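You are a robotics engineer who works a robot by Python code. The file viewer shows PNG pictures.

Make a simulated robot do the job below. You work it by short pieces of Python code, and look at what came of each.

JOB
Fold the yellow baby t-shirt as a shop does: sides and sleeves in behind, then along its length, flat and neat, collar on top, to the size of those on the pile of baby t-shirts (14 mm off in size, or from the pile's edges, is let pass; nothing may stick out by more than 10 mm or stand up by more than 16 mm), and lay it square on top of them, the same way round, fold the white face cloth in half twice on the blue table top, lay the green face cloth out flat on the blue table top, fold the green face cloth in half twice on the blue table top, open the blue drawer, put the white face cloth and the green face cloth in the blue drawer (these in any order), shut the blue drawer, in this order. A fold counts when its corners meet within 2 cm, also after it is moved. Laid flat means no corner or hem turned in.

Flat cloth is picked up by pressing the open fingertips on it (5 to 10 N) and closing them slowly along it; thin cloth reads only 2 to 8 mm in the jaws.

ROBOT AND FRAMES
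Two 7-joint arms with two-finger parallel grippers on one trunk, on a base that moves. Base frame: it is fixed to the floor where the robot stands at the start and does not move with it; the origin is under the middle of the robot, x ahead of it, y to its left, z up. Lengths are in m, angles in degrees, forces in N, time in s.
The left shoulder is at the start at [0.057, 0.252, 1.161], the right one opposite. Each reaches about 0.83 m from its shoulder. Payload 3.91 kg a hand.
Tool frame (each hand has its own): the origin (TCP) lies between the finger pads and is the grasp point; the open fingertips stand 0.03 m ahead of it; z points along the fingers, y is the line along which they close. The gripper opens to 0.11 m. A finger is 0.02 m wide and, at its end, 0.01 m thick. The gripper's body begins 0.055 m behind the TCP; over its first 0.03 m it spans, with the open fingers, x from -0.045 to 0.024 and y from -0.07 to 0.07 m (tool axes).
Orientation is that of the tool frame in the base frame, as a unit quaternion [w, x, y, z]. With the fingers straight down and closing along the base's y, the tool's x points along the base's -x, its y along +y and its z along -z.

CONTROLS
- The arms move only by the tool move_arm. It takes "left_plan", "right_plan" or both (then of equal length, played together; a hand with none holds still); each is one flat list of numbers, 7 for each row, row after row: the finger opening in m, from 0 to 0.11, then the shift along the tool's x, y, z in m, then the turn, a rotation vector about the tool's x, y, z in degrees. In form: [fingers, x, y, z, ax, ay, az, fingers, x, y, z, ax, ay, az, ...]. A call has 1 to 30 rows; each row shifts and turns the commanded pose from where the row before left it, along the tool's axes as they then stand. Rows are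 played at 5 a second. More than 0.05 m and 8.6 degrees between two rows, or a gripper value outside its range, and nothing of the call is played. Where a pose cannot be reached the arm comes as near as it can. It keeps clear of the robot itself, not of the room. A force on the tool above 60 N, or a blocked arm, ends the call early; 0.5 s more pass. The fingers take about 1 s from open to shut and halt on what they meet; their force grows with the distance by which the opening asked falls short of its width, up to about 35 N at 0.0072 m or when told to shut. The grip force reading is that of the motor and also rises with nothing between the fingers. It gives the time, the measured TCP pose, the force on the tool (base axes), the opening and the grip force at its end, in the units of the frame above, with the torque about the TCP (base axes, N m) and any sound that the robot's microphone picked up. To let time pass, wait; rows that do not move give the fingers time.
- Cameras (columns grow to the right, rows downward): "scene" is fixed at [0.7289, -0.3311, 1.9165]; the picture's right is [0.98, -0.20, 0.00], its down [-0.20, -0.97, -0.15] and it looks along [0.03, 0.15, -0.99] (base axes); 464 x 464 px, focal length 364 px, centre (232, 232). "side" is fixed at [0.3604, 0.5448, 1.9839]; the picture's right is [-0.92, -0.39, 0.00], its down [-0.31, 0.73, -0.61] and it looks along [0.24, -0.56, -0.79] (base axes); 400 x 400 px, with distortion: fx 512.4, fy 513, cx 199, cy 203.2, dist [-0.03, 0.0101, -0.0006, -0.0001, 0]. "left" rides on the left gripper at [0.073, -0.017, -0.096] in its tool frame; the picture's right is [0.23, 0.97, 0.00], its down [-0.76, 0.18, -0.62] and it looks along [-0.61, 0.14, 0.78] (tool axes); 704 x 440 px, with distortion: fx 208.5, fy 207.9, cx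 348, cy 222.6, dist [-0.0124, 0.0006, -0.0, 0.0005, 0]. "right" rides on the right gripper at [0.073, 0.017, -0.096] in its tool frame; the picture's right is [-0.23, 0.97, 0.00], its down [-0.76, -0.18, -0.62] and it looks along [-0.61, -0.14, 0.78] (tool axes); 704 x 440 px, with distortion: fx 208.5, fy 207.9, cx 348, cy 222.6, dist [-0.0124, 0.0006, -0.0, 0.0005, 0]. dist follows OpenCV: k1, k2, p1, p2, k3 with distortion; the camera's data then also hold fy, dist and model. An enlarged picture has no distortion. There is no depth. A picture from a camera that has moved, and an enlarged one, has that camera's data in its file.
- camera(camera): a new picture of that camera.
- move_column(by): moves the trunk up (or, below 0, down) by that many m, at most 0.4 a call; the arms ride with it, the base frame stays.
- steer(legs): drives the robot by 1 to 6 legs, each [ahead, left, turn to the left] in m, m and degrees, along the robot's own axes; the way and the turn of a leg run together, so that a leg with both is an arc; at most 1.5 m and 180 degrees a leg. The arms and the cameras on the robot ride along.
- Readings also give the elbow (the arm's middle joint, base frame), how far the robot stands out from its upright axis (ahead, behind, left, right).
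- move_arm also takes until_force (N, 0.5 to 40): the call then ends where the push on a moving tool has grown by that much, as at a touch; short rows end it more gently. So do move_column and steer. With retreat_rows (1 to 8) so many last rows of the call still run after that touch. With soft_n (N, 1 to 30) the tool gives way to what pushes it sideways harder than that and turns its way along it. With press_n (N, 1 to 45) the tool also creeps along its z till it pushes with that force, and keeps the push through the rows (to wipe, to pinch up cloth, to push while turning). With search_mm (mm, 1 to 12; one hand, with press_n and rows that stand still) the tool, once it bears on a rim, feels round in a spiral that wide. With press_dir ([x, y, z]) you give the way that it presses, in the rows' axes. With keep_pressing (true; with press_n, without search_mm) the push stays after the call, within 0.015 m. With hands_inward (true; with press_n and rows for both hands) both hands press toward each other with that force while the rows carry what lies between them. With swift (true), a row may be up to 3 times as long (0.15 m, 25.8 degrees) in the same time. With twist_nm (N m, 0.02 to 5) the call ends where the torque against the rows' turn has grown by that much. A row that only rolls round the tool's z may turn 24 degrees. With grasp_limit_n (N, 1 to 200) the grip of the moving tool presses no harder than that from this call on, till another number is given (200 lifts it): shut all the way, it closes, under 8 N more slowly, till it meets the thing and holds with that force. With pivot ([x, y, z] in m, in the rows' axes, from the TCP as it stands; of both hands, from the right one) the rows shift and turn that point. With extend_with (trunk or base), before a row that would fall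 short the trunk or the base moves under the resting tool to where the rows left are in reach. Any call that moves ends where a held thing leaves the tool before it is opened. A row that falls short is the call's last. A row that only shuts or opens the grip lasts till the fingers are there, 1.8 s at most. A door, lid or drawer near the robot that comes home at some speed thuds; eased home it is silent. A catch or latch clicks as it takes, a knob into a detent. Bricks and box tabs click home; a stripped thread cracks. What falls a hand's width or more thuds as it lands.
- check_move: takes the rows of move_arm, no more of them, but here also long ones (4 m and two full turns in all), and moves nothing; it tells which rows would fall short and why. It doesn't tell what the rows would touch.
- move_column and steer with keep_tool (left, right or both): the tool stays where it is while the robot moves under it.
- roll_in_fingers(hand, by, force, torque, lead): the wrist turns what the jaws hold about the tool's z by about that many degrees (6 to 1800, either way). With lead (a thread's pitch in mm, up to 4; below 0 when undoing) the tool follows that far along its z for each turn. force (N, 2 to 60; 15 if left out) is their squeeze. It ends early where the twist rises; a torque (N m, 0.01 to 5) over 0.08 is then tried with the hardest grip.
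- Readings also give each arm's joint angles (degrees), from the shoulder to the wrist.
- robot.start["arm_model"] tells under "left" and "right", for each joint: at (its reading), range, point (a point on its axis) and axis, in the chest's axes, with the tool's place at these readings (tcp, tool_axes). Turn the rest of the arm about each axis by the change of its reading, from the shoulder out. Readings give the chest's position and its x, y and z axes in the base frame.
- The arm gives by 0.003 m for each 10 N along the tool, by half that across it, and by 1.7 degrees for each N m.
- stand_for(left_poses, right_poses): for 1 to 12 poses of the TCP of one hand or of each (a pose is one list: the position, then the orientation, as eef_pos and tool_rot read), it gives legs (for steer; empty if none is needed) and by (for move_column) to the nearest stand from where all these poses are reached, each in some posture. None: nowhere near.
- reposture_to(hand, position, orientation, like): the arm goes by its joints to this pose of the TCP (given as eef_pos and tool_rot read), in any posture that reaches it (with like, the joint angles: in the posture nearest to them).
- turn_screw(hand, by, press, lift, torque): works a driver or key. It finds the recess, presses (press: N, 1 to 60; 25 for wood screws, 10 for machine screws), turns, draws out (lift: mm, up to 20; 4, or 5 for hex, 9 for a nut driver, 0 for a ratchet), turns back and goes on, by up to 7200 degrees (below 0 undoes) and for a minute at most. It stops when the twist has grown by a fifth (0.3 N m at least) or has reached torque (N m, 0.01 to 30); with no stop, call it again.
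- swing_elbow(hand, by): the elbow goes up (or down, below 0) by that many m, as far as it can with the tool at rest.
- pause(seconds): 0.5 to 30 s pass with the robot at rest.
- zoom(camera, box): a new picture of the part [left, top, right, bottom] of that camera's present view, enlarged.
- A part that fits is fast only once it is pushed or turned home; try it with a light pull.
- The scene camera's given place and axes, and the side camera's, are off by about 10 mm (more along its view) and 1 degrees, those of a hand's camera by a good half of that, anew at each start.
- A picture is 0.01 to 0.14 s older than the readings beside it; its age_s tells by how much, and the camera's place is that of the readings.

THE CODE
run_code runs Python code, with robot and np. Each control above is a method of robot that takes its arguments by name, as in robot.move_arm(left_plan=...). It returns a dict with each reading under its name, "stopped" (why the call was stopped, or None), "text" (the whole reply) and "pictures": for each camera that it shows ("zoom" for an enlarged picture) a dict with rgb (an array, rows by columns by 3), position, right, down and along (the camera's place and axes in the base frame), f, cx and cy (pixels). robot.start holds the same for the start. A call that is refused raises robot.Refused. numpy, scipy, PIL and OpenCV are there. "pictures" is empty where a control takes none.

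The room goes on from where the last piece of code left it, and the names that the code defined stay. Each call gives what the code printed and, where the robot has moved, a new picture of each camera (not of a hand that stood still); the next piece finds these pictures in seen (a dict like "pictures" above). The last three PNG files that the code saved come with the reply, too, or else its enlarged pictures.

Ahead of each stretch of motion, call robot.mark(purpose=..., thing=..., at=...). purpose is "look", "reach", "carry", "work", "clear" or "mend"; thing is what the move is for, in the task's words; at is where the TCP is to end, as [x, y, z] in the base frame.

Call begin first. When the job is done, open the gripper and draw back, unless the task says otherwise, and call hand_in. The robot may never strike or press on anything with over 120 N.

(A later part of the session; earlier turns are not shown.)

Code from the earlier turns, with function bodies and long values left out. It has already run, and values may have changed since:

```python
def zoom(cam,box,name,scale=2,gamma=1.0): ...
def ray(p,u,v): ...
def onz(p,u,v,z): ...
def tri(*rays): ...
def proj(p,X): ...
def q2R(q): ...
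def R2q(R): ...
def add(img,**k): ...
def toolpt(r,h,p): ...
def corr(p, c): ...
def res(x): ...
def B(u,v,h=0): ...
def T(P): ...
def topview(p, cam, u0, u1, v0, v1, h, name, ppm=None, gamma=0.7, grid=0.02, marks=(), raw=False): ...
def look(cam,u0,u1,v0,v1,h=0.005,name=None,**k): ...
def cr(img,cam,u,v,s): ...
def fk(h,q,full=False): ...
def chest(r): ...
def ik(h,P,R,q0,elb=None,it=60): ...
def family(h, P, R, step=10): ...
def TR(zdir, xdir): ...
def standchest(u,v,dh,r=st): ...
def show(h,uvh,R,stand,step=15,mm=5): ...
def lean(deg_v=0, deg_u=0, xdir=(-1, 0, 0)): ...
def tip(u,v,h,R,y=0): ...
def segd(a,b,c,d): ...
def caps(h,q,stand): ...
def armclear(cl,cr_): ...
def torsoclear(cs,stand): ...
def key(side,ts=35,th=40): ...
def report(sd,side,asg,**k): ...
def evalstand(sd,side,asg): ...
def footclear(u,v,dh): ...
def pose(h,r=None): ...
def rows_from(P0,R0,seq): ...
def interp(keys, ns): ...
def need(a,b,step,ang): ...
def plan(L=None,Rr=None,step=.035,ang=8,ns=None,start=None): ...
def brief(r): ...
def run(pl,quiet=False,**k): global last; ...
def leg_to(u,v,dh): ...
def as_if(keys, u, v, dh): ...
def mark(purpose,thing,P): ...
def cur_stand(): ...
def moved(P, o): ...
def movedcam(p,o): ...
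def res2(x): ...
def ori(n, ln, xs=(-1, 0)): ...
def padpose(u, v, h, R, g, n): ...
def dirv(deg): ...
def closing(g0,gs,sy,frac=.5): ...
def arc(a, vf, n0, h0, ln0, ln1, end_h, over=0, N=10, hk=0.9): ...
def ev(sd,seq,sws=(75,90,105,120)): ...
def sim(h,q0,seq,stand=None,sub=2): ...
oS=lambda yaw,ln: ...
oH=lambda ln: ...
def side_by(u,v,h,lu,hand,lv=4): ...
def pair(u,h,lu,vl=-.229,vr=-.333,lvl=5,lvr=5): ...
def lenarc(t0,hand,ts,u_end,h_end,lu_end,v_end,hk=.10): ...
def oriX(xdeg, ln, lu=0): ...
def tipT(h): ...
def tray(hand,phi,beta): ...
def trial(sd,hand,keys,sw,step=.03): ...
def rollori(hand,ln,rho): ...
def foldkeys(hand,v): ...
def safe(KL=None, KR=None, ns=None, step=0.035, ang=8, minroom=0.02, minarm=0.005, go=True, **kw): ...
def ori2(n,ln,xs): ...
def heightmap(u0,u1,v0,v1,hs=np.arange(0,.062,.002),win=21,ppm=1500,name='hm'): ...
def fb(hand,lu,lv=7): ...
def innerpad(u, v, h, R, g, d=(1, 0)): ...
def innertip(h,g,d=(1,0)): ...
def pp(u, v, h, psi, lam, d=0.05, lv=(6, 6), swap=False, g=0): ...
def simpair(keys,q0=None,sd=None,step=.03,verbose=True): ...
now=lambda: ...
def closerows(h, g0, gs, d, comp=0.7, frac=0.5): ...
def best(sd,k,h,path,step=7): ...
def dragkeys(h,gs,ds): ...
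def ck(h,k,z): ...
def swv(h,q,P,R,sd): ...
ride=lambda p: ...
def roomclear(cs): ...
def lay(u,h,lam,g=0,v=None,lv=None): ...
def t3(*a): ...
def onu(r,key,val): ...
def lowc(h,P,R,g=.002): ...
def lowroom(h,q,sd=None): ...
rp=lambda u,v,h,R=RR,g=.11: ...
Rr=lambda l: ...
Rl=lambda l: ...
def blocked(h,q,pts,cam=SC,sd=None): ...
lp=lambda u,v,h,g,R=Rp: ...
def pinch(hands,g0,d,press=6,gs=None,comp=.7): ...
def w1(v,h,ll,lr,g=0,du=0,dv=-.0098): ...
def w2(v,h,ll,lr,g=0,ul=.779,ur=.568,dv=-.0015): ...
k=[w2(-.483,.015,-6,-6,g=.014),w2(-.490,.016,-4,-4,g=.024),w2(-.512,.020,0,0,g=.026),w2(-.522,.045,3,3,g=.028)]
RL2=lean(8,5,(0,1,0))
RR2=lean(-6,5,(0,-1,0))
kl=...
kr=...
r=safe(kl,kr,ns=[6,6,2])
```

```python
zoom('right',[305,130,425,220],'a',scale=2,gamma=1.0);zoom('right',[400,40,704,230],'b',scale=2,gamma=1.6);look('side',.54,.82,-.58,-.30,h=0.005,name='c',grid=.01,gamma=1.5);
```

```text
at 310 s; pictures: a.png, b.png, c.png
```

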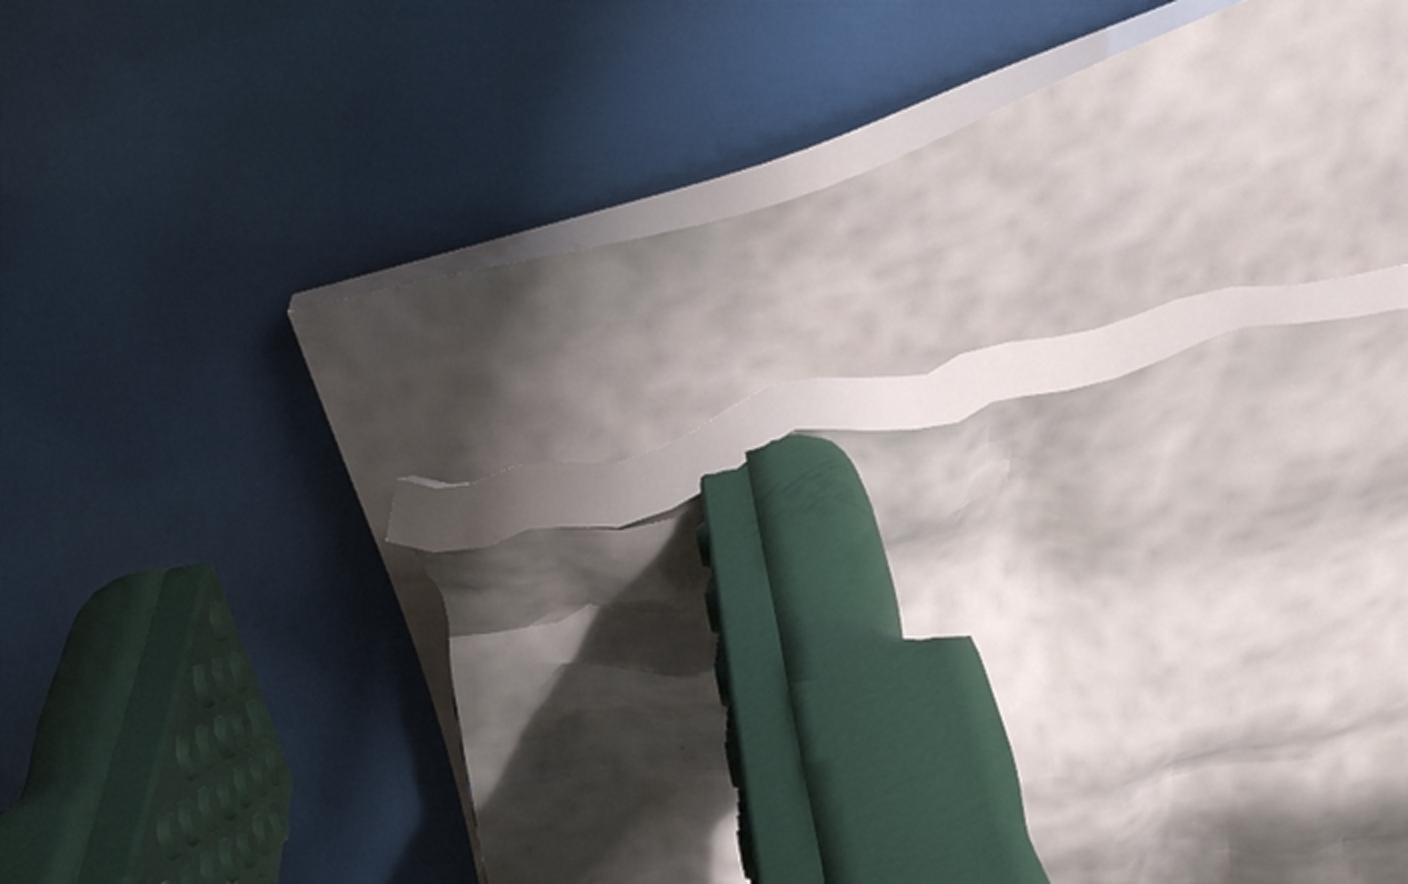

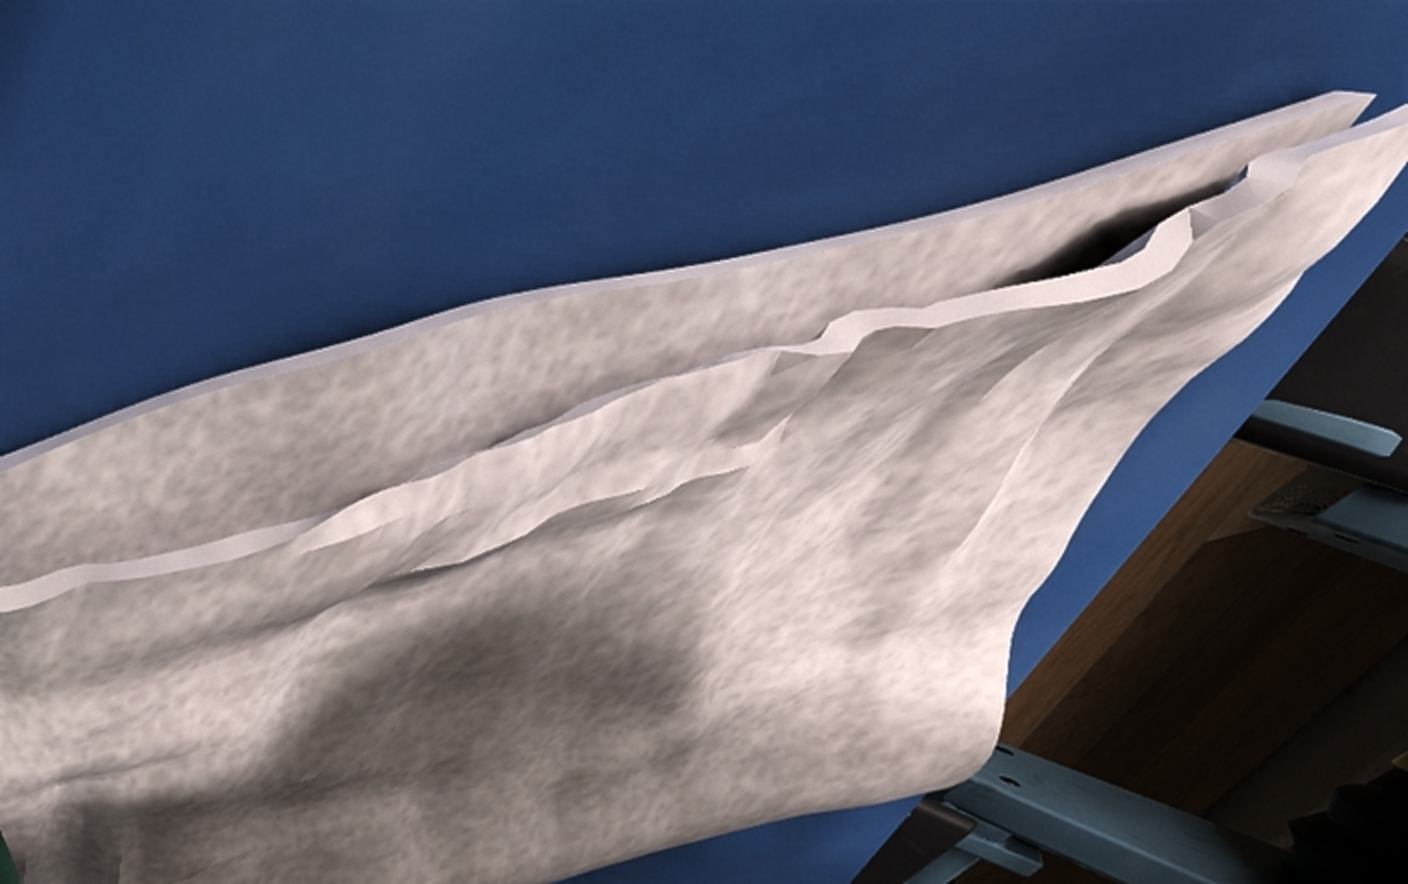

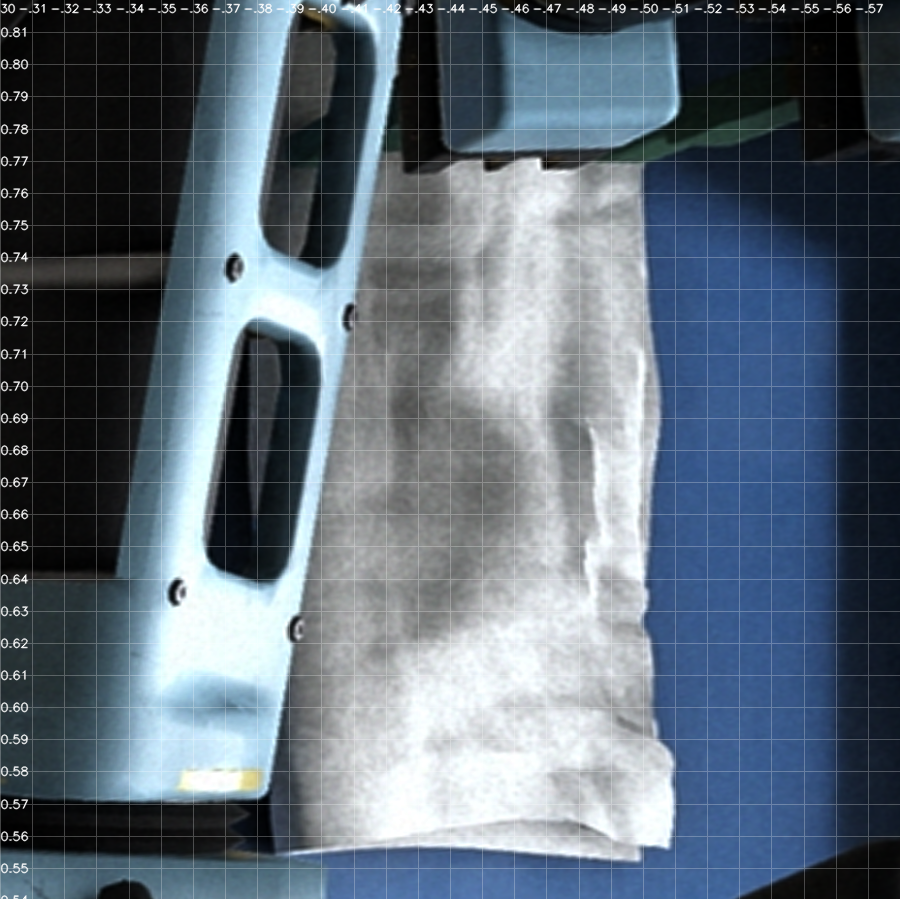

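```python
Rs=lean(-4,0,(0,-1,0))
kl=[innerpad(.774,-.395,.016,RL2,.035,(-1,0)),innerpad(.774,-.395,.0095,RL2,.035,(-1,0)),innerpad(.774,-.395,.0085,RL2,.035,(-1,0))]
kr=[(.025,*tip(.72,-.478,.035,lean(-5,2,(0,-1,0)))),(.02,*tip(.668,-.458,.026,Rs)),(.02,*tip(.665,-.457,.010,Rs))]
mark('mend','white face cloth',kr[-1][1])
r=safe(kl,kr,ns=[3,3,2])
if r:
    kr=[(.02,*tip(.665,-.485,.0088,Rs)),(.02,*tip(.665,-.515,.0095,Rs)),(.028,*tip(.72,-.50,.035,lean(-5,2,(0,-1,0)))),innerpad(.776,-.480,.024,RR2,.033,(-1,0))]
    r=safe(None,kr,ns=[4,4,3,3])
    zoom('right',[305,40,704,260],'b',scale=1,gamma=1.6);look('scene',.50,.82,-.60,-.28,h=0.005,name='a',grid=.01,gamma=1.5)
```

```text
hand room 0.082 rows 8 room 0.078 arm 0.028 every row is in reach OK
left tip [ 0.791  -0.3959  0.0089] z [-0.09 -0.14 -0.99] x [-0.02  0.99 -0.14] open 0.0356 grip 0.2 F [0.2 0.2 2.1] 
    q [120.5, 23.2, -126.0, 92.2, 101.7, -48.4, -1.8] elb [ 0.789 -0.108  0.394]
right tip [ 0.6646 -0.4573  0.0108] z [ 0.    0.08 -1.  ] x [-0.   -1.   -0.08] open 0.019 grip 0.1 F [-0.  -0.1  0.6] 
    q [113.8, 12.9, -115.3, 100.6, 86.2, -61.2, -27.5] elb [ 0.512 -0.708  0.361]
t 311.7 stopped None stand [ 0.293 -0.269] -25.7 chest [ 0.33  -0.286  0.387] [-0.422, 0.093]
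["left joints allow a turn about the tool's z of: [170.0, -180.0]", "right joints allow a turn about the tool's z of: [200.0, -140.0]", 'stops so far: 3']
hand room 0.089 rows 14 room 0.059 arm 0.024 every row is in reach OK
left tip [ 0.7914 -0.395   0.0086] z [-0.09 -0.14 -0.99] x [-0.02  0.99 -0.14] open 0.0356 grip 0.0 F [0.4 0.5 2.5] 
    q [120.0, 23.7, -125.2, 92.3, 101.0, -49.1, -1.7] elb [ 0.788 -0.105  0.391]
right tip [ 0.7921 -0.4797  0.0225] z [-0.09  0.1  -0.99] x [-0.   -0.99 -0.1 ] open 0.0314 grip 0.0 F [ 0.   0.  -0.1] 
    q [108.7, -1.6, -108.6, 56.3, 103.5, -73.0, -60.5] elb [ 0.549 -0.632  0.335]
t 315.1 stopped None stand [ 0.293 -0.269] -25.7 chest [ 0.33  -0.286  0.387] [-0.422, 0.093]
["right joints allow a turn about the tool's z of: [140.0, -110.0]", 'stops so far: 3']
at 315 s; pictures: scene, right, left, side, b.png, a.png
```

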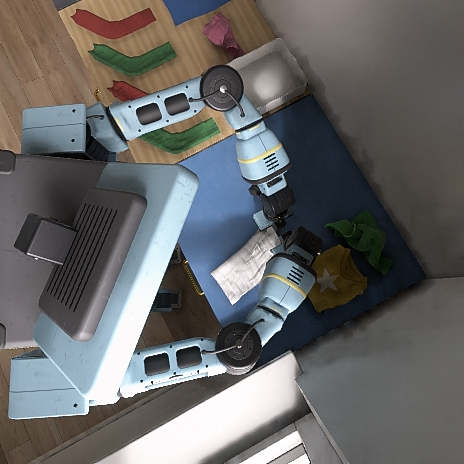

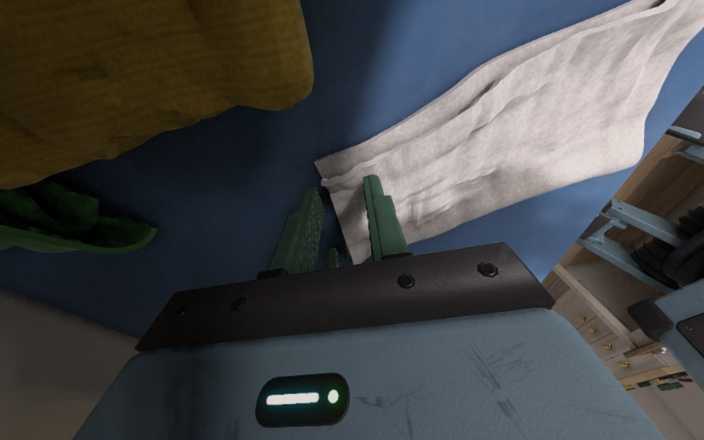

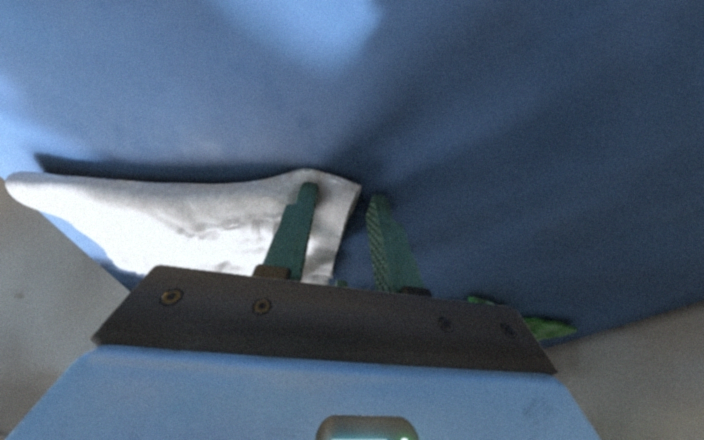

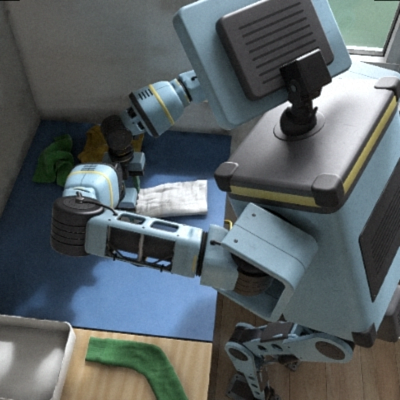

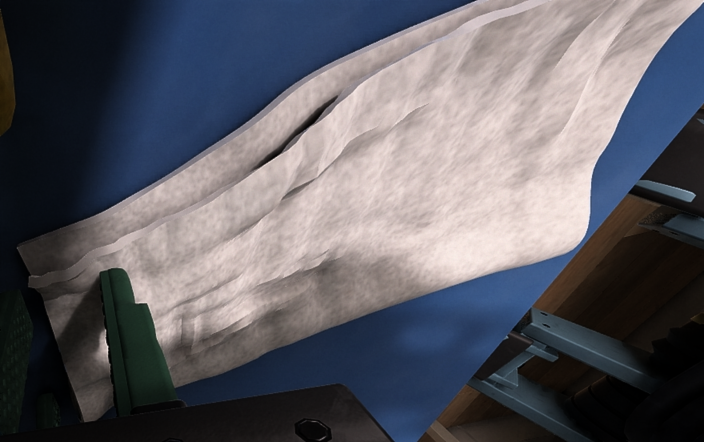

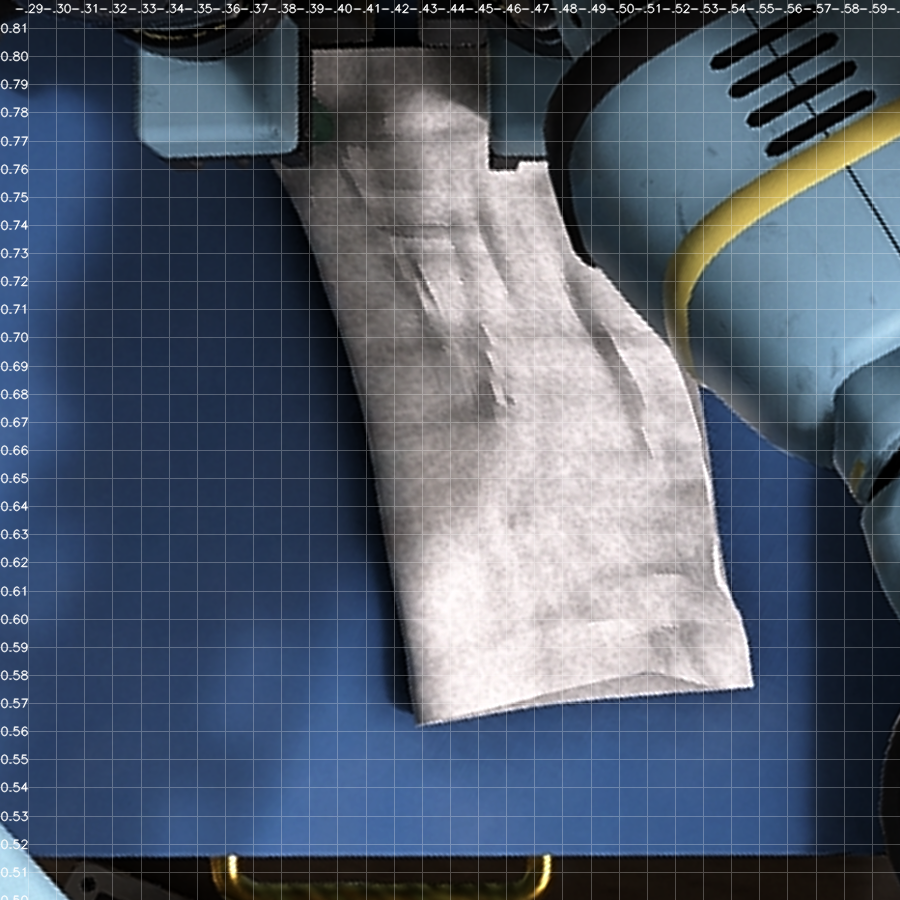

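```python
look('right',.72,.84,-.54,-.42,h=0.005,name='c',grid=.01);look('left',.72,.84,-.47,-.35,h=0.011,name='b',grid=.01);zoom('right',[295,130,415,220],'a',scale=1,gamma=1.0);
```

```text
at 315 s; pictures: c.png, b.png, a.png
```

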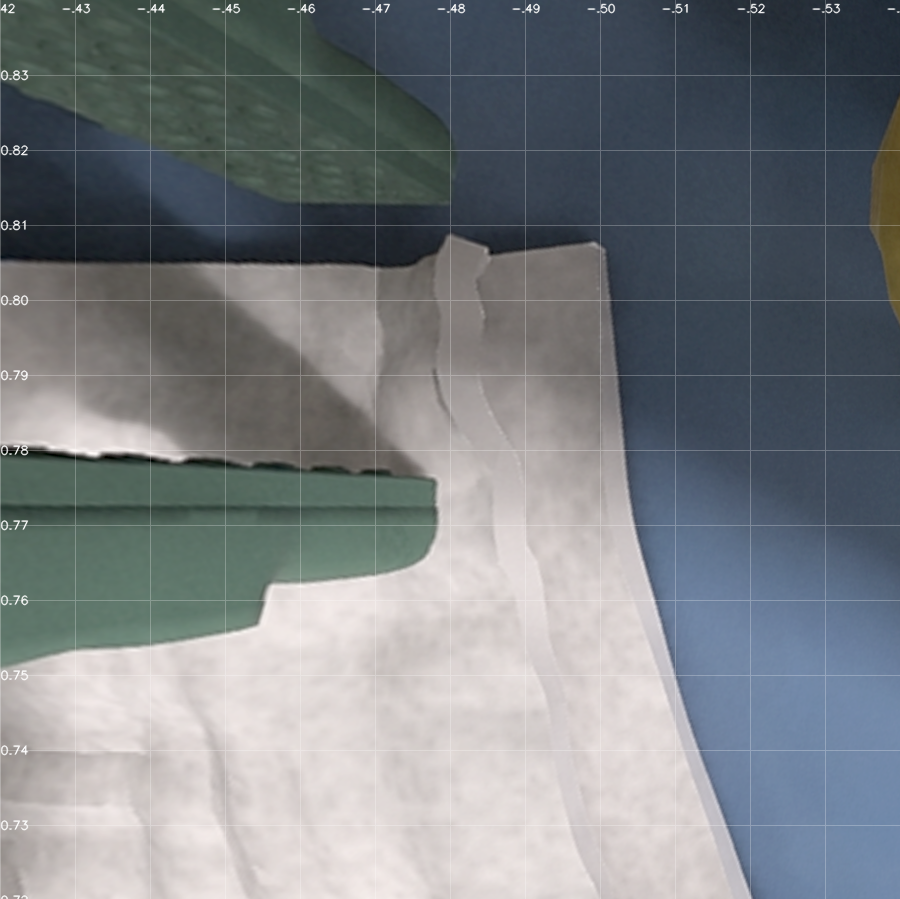

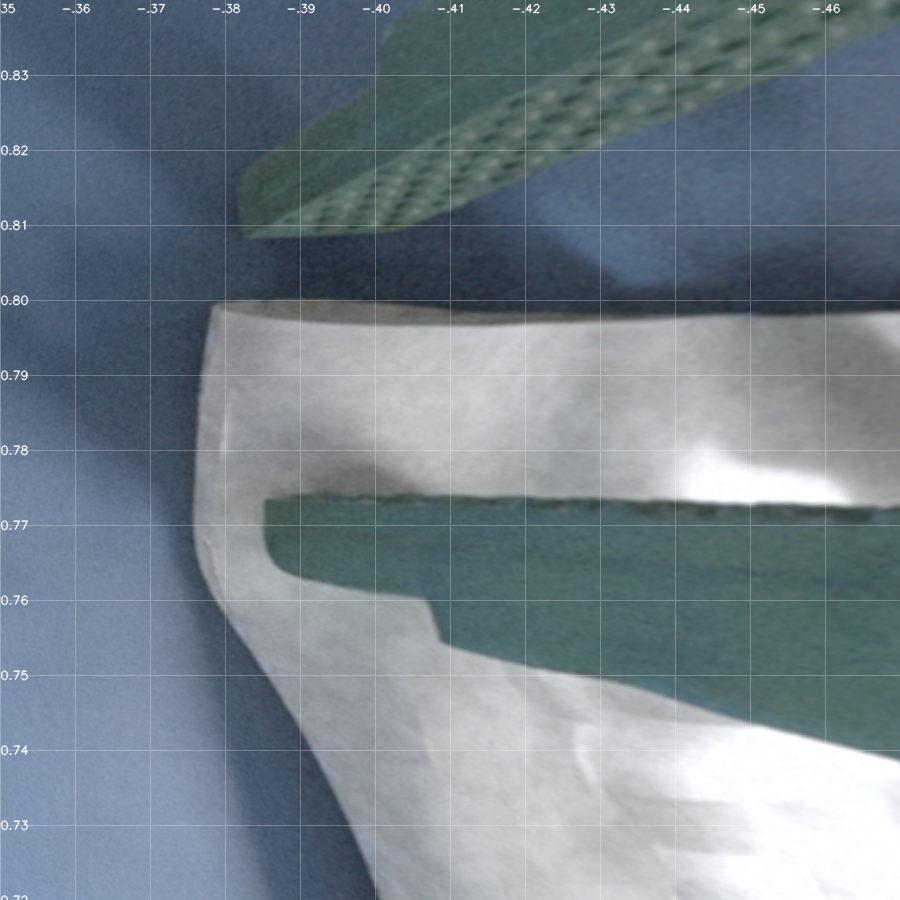

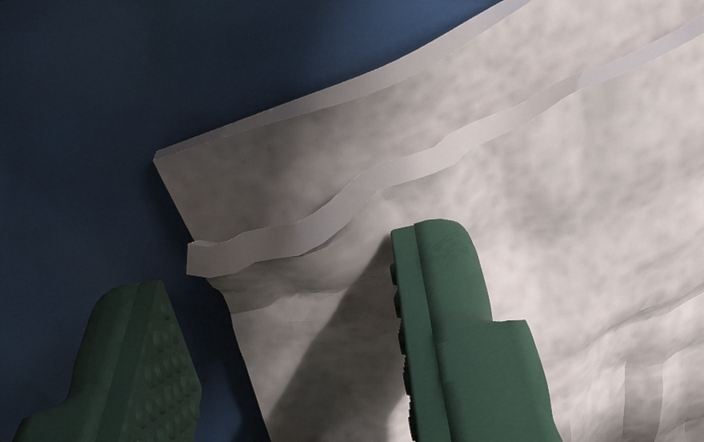

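```python
Rs=lean(-9,0,(0,-1,0))
kr=[(.006,*tip(.794,-.473,.022,Rs)),(.004,*tip(.794,-.472,.0075,Rs)),(.004,*tip(.794,-.494,.0068,Rs)),(.012,*tip(.794,-.496,.020,lean(-8,2,(0,-1,0)))),innerpad(.780,-.486,.021,RR2,.035,(-1,0))]
mark('mend','white face cloth',kr[2][1])
r=safe(None,kr,ns=[3,3,4,2,3])
if r: look('right',.72,.84,-.54,-.42,h=0.005,name='c',grid=.01);zoom('right',[295,130,415,220],'a',scale=1,gamma=1.0);
```

```text
hand room 0.085 rows 15 room 0.080 arm 0.022 every row is in reach OK
left tip [ 0.7915 -0.3951  0.0084] z [-0.09 -0.14 -0.99] x [-0.02  0.99 -0.14] open 0.0358 grip 0.2 F [-0.3 -0.5  2.9] 
    q [120.0, 23.7, -125.1, 92.3, 101.0, -49.0, -1.7] elb [ 0.789 -0.106  0.391]
right tip [ 0.7973 -0.4852  0.0199] z [-0.08  0.1  -0.99] x [-0.01 -0.99 -0.1 ] open 0.0353 grip 0.0 F [ 0.2 -0.3  0. ] 
    q [108.4, -1.7, -108.7, 54.7, 103.6, -72.6, -61.6] elb [ 0.549 -0.631  0.333]
t 318.4 stopped None stand [ 0.293 -0.269] -25.7 chest [ 0.33  -0.286  0.387] [-0.422, 0.093]
["right joints allow a turn about the tool's z of: [140.0, -110.0]", 'stops so far: 3']
at 318 s; pictures: scene, right, side, c.png, a.png
```

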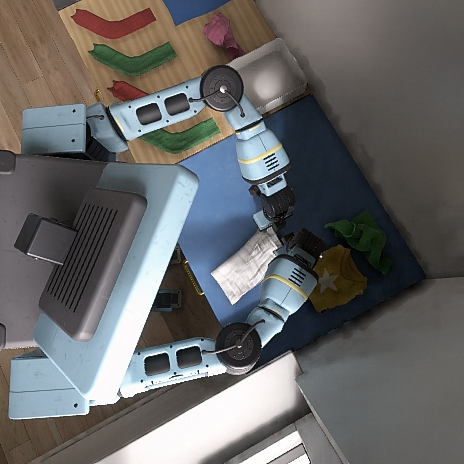

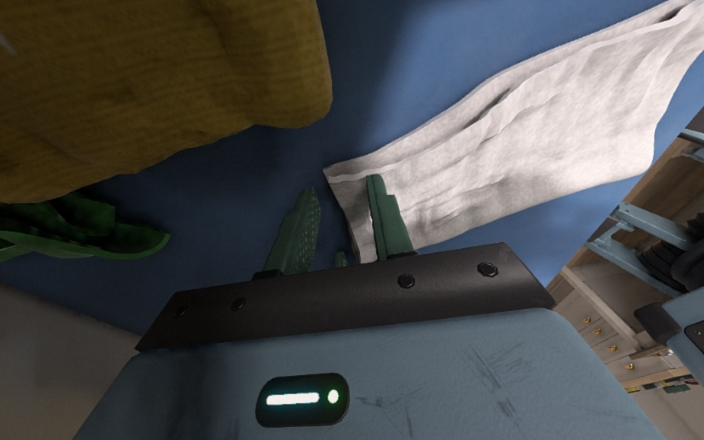

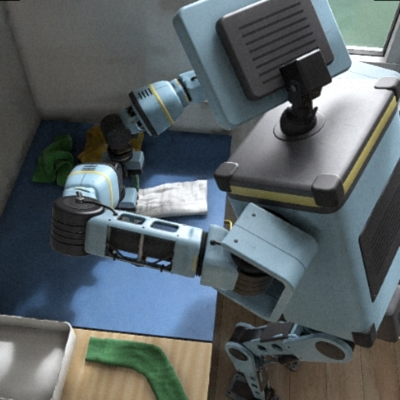

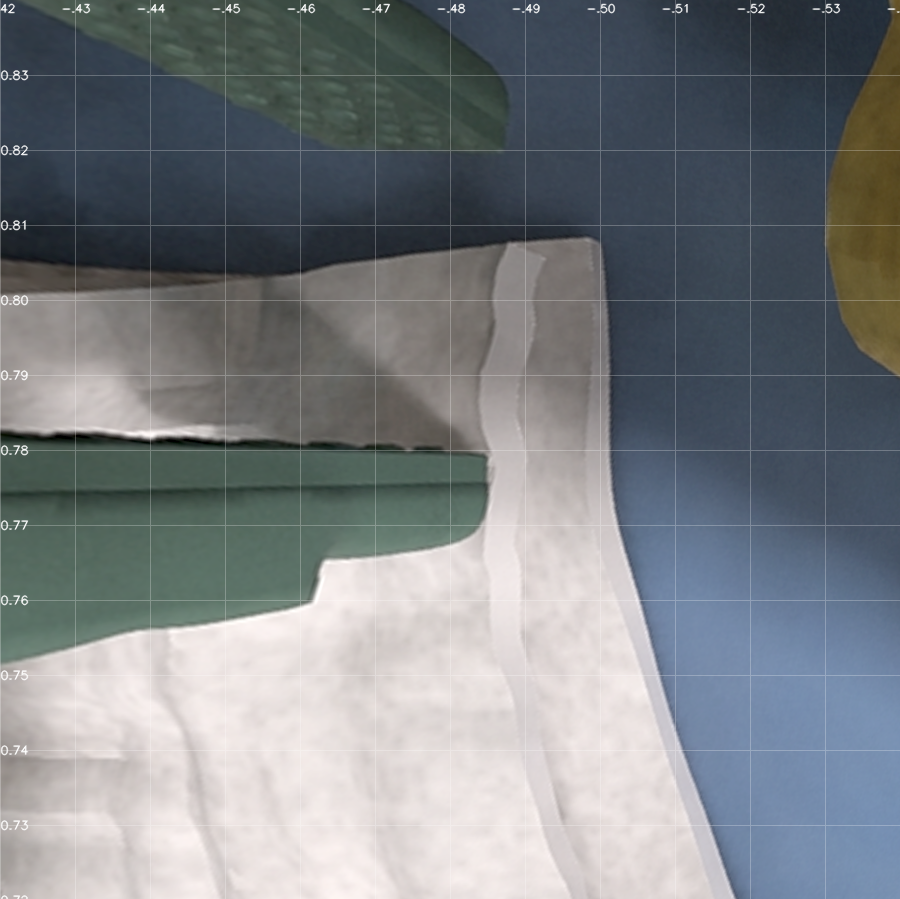

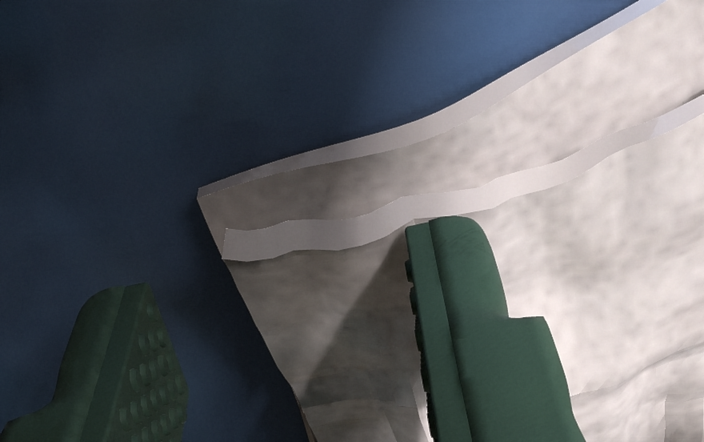

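```python
RR2=lean(-6,6,(0,-1,0))
kr=[innerpad(.779,-.481,.0095,RR2,.035,(-1,0))]
mark('reach','white face cloth',kr[-1][1])
r=safe(None,kr,ns=[2])
rows=[.035,0,0,.002,0,0,0]*2+[.035,0,0,0,0,0,0]*4;rowsl=[.035,0,0,0,0,0,0]*6
r=run(dict(left_plan=rowsl,right_plan=rows),press_n=6,quiet=True)
gs=[.031,.027,.023,.019,.015,.011,.007,0,0]
r=run({h+'_plan':closerows(h,.035,gs,(-1,0)) for h in('left','right')},press_n=6)
zoom('left',[260,120,460,260],'a',scale=1);zoom('right',[240,120,440,260],'b',scale=1);
```

```text
hand room 0.082 rows 2 room 0.081 arm 0.025 every row is in reach OK
left tip [ 0.7915 -0.3953  0.0084] z [-0.09 -0.14 -0.99] x [-0.02  0.99 -0.14] open 0.0356 grip 0.5 F [-0.2 -0.2  2.5] 
    q [120.0, 23.7, -125.2, 92.3, 101.0, -49.1, -1.7] elb [ 0.789 -0.106  0.391]
right tip [ 0.797  -0.481   0.0074] z [-0.1   0.1  -0.99] x [-0.01 -0.99 -0.1 ] open 0.0353 grip 0.1 F [ 0.  -0.2  0.5] 
    q [106.6, -3.7, -108.6, 50.8, 103.7, -73.5, -63.3] elb [ 0.551 -0.618  0.323]
t 319.1 stopped None stand [ 0.293 -0.269] -25.7 chest [ 0.33  -0.286  0.387] [-0.422, 0.093]
["right joints allow a turn about the tool's z of: [150.0, -110.0]", 'stops so far: 3']
left tip [ 0.7785 -0.3961  0.0089] z [-0.09 -0.15 -0.99] x [-0.01  0.99 -0.15] open 0.0076 grip 5.7 F [ 1.6 -1.1  6.2] 
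    q [120.3, 23.7, -125.2, 95.0, 98.6, -48.3, 1.7] elb [ 0.788 -0.106  0.392]
right tip [ 0.7828 -0.4797  0.0052] z [-0.11  0.11 -0.99] x [-0.01 -0.99 -0.11] open 0.009 grip 34.4 F [1.  0.8 6.1] 
    q [106.7, -0.8, -108.3, 56.9, 102.5, -72.4, -60.2] elb [ 0.546 -0.635  0.323]
t 327.3 stopped None stand [ 0.293 -0.269] -25.7 chest [ 0.33  -0.286  0.387] [-0.422, 0.093]
["left joints allow a turn about the tool's z of: [170.0, -150.0]", "right joints allow a turn about the tool's z of: [240.0, -110.0]", 'stops so far: 3']
at 327 s; pictures: scene, right, left, side, a.png, b.png
```

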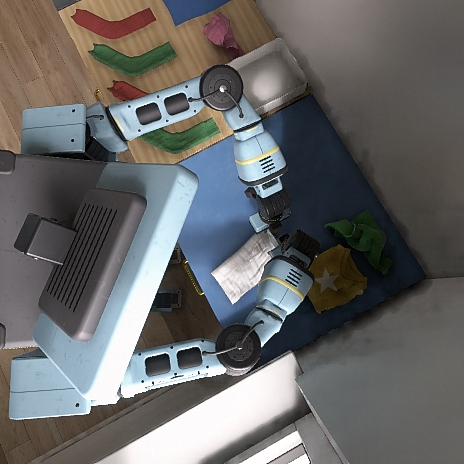

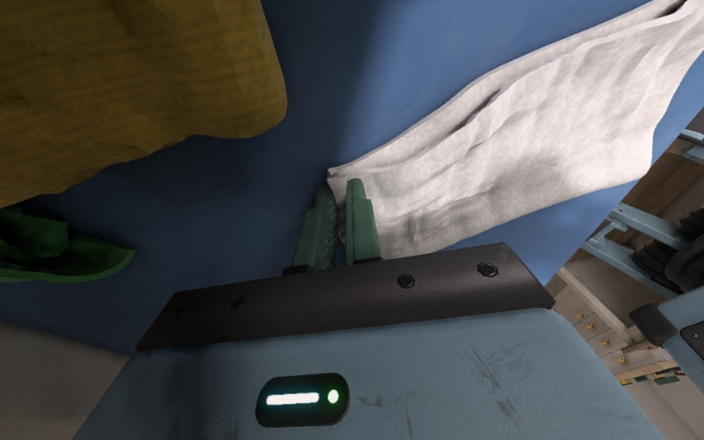

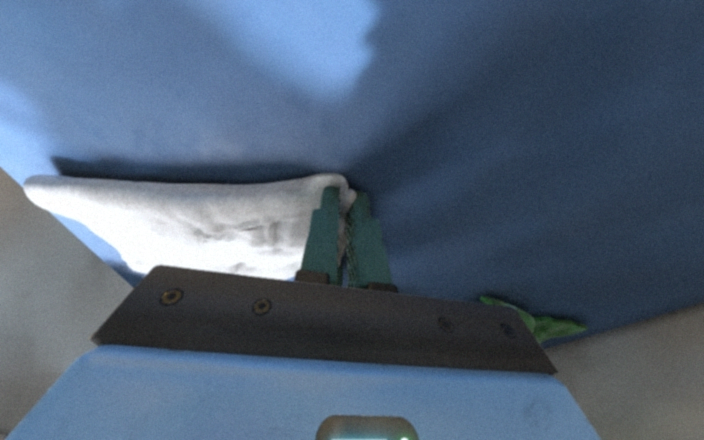

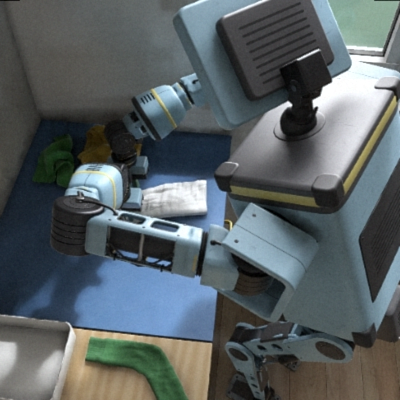

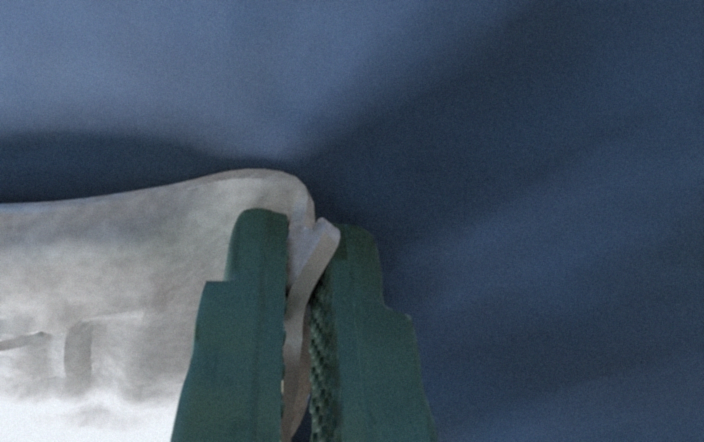

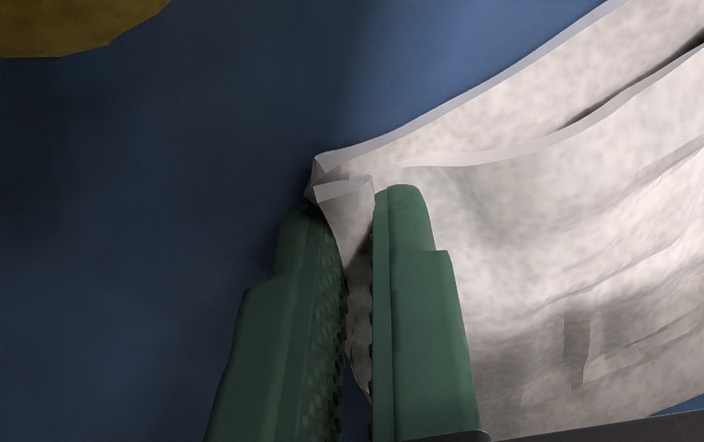

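```python
def w3(u,v,h,lu,g=0,du=0,sp=.0836): return [(g,*tip(u-.002-du,v+sp/2,h+.004,lean(8,lu,(0,1,0)))),(g,*tip(u+.002+du,v-sp/2,h,lean(-6,lu,(0,-1,0))))]
k=[w3(.787,-.437,.025,5),w3(.80,-.428,.07,3),w3(.805,-.424,.10,0)]
simpair([now()]+k)
mark('work','white face cloth',k[-1][1][1])
r=safe([x[0] for x in k],[x[1] for x in k],ns=[2,4,3])
if r: look('scene',.54,.86,-.60,-.28,h=0.005,name='a',grid=.01,gamma=1.5);zoom('left',[0,60,420,320],'b',scale=1);zoom('right',[280,20,704,290],'c',scale=1);
```

```text
1 n 1 err 0.000 0.000 arm 0.023 room 0.099 torso 0.050 [ 122   25 -124   95  101  -51    0] [ 109   -1 -108   58  103  -73  -59]
2 n 2 err 0.000 0.000 arm 0.023 room 0.103 torso 0.047 [ 128   28 -123   98  102  -54    0] [ 113   -1 -106   60  104  -75  -58]
3 n 2 err 0.000 0.000 arm 0.023 room 0.098 torso 0.047 [ 132   29 -123  102  101  -56    2] [ 116    0 -105   64  103  -74  -55]
hand room 0.089 rows 9 room 0.089 arm 0.023 every row is in reach OK
left tip [ 0.8016 -0.3825  0.1013] z [-0.   -0.13 -0.99] x [-0.    0.99 -0.13] open 0.0073 grip 5.0 F [-0.4 -0.7 -0.4] 
    q [131.1, 28.5, -122.5, 101.4, 100.6, -56.1, 2.3] elb [ 0.783 -0.074  0.45 ]
right tip [ 0.806  -0.4663  0.0978] z [ 0.    0.1  -0.99] x [ 0.   -0.99 -0.1 ] open 0.0087 grip 34.3 F [-0.1  0.7 -0.2] 
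    q [116.0, 0.7, -104.7, 64.4, 102.6, -73.9, -54.5] elb [ 0.547 -0.645  0.379]
t 329.6 stopped None stand [ 0.293 -0.269] -25.7 chest [ 0.33  -0.286  0.387] [-0.422, 0.093]
["left joints allow a turn about the tool's z of: [170.0, -140.0]", "right joints allow a turn about the tool's z of: [240.0, -110.0]", 'stops so far: 3']
at 330 s; pictures: scene, right, left, side, a.png, b.png, c.png
```

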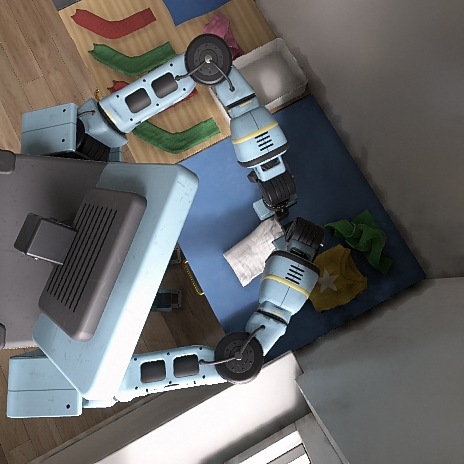

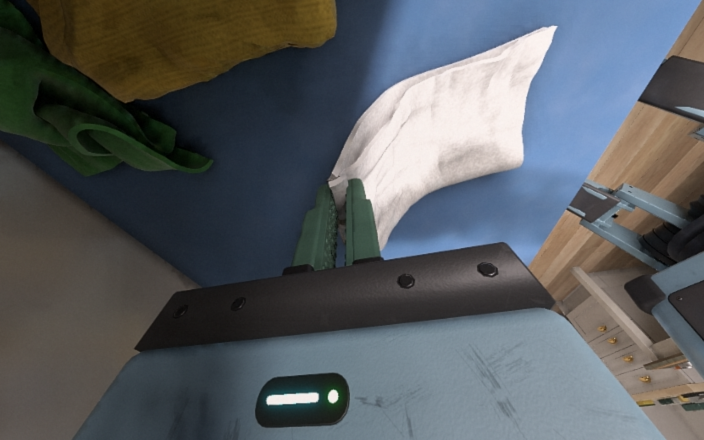

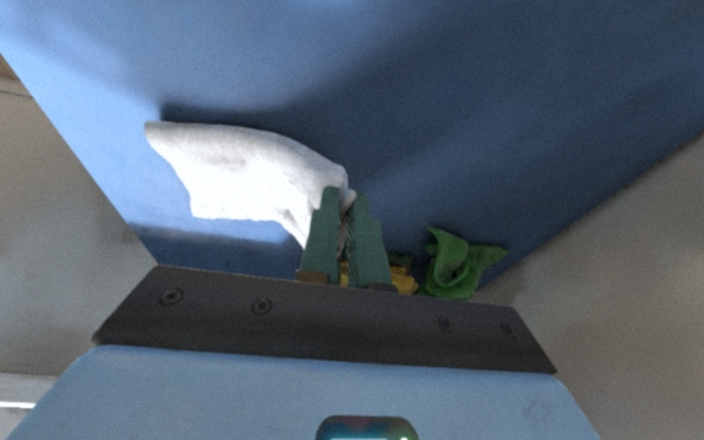

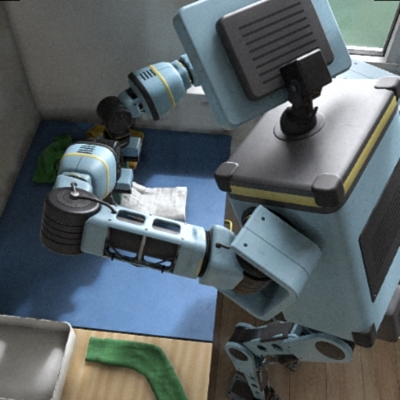

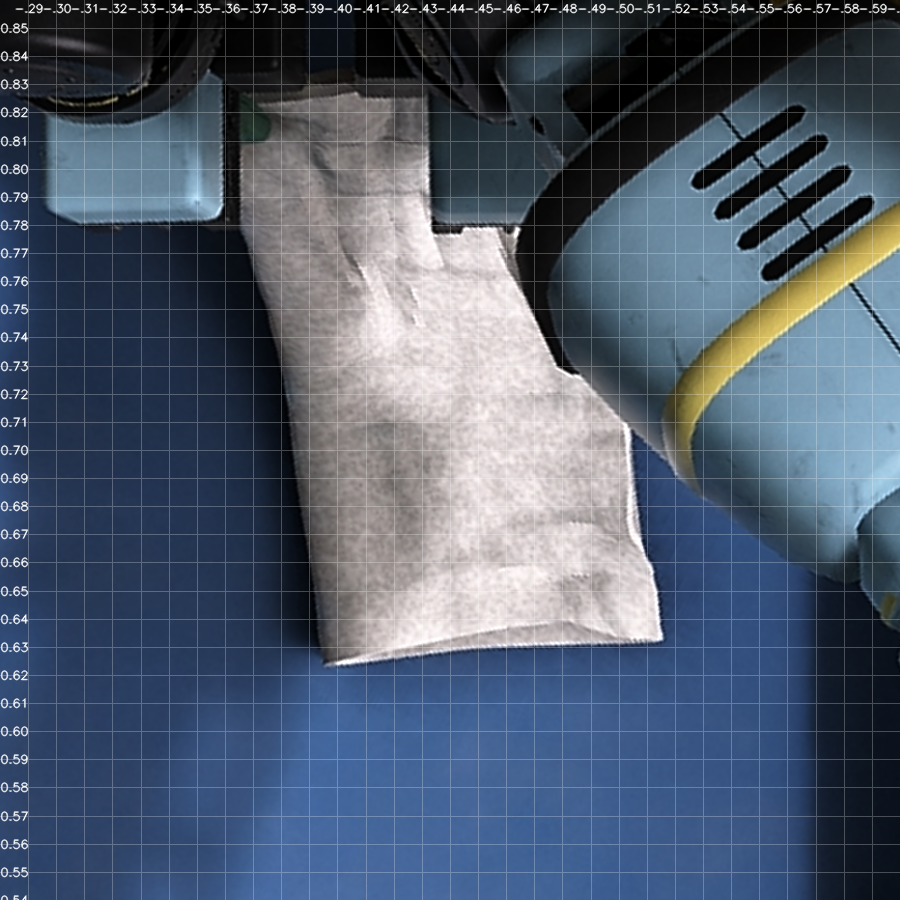

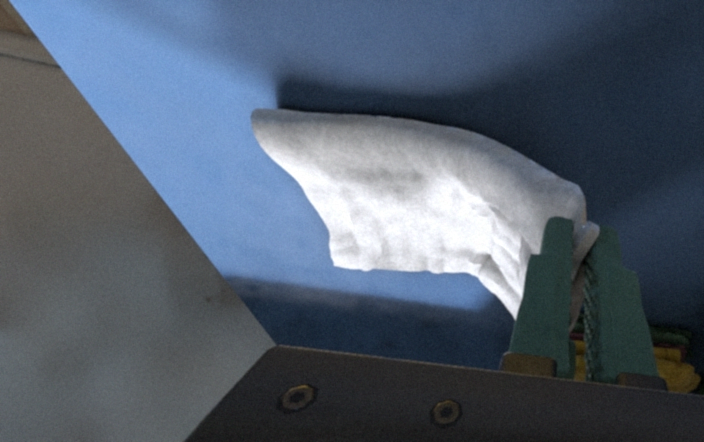

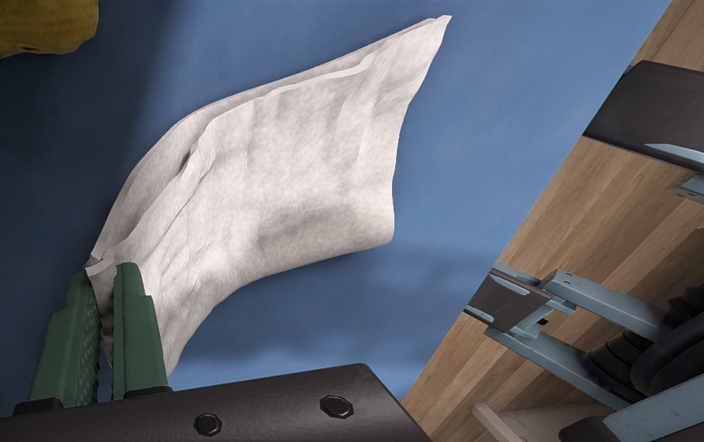

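```python
k=[w3(.752,-.443,.103,-2,du=.004),w3(.70,-.455,.076,-5,du=.006,sp=.083),w3(.664,-.460,.042,-7,du=.007,sp=.082),w3(.652,-.461,.023,-7,du=.0075,sp=.082)]
simpair([now()]+k)
mark('work','white face cloth',k[-1][1][1])
r=safe([x[0] for x in k],[x[1] for x in k],ns=[4,4,4,3])
if r: look('left',.60,.78,-.50,-.36,h=0.011,name='b',grid=.01);look('right',.60,.78,-.56,-.42,h=0.006,name='c',grid=.01,gamma=1.2);
```

```text
1 n 2 err 0.000 0.000 arm 0.023 room 0.078 torso 0.062 [ 134   24 -123  110   95  -54   17] [ 119   11 -106   84   99  -70  -46]
2 n 3 err 0.000 0.000 arm 0.023 room 0.065 torso 0.080 [ 133   16 -125  116   84  -52   35] [ 119   19 -110   99   91  -63  -37]
3 n 2 err 0.000 0.000 arm 0.023 room 0.048 torso 0.066 [ 130   10 -127  118   75  -52   48] [ 117   22 -114  108   82  -58  -29]
4 n 1 err 0.000 0.000 arm 0.023 room 0.046 torso 0.062 [ 127    8 -128  118   71  -52   51] [ 116   23 -116  109   78  -57  -27]
hand room 0.096 rows 15 room 0.046 arm 0.023 every row is in reach OK
left tip [ 0.6428 -0.4196  0.0267] z [ 0.12 -0.14 -0.98] x [ 0.02  0.99 -0.14] open 0.0073 grip 5.1 F [ 0.  -0.3  0.6] 
    q [126.1, 7.9, -127.3, 117.4, 70.5, -52.9, 51.0] elb [ 0.763 -0.192  0.429]
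right tip [ 0.6613 -0.5015  0.0229] z [ 0.12  0.11 -0.99] x [ 0.01 -0.99 -0.11] open 0.0087 grip 33.8 F [ 0.  -0.2  1.2] 
    q [114.5, 23.3, -115.2, 108.7, 77.7, -57.4, -27.3] elb [ 0.474 -0.755  0.368]
t 333.0 stopped None stand [ 0.293 -0.269] -25.7 chest [ 0.33  -0.286  0.388] [-0.422, 0.093]
["left joints allow a turn about the tool's z of: [150.0, -150.0]", "right joints allow a turn about the tool's z of: [240.0, -140.0]", 'stops so far: 3']
at 333 s; pictures: scene, right, left, side, b.png, c.png
```

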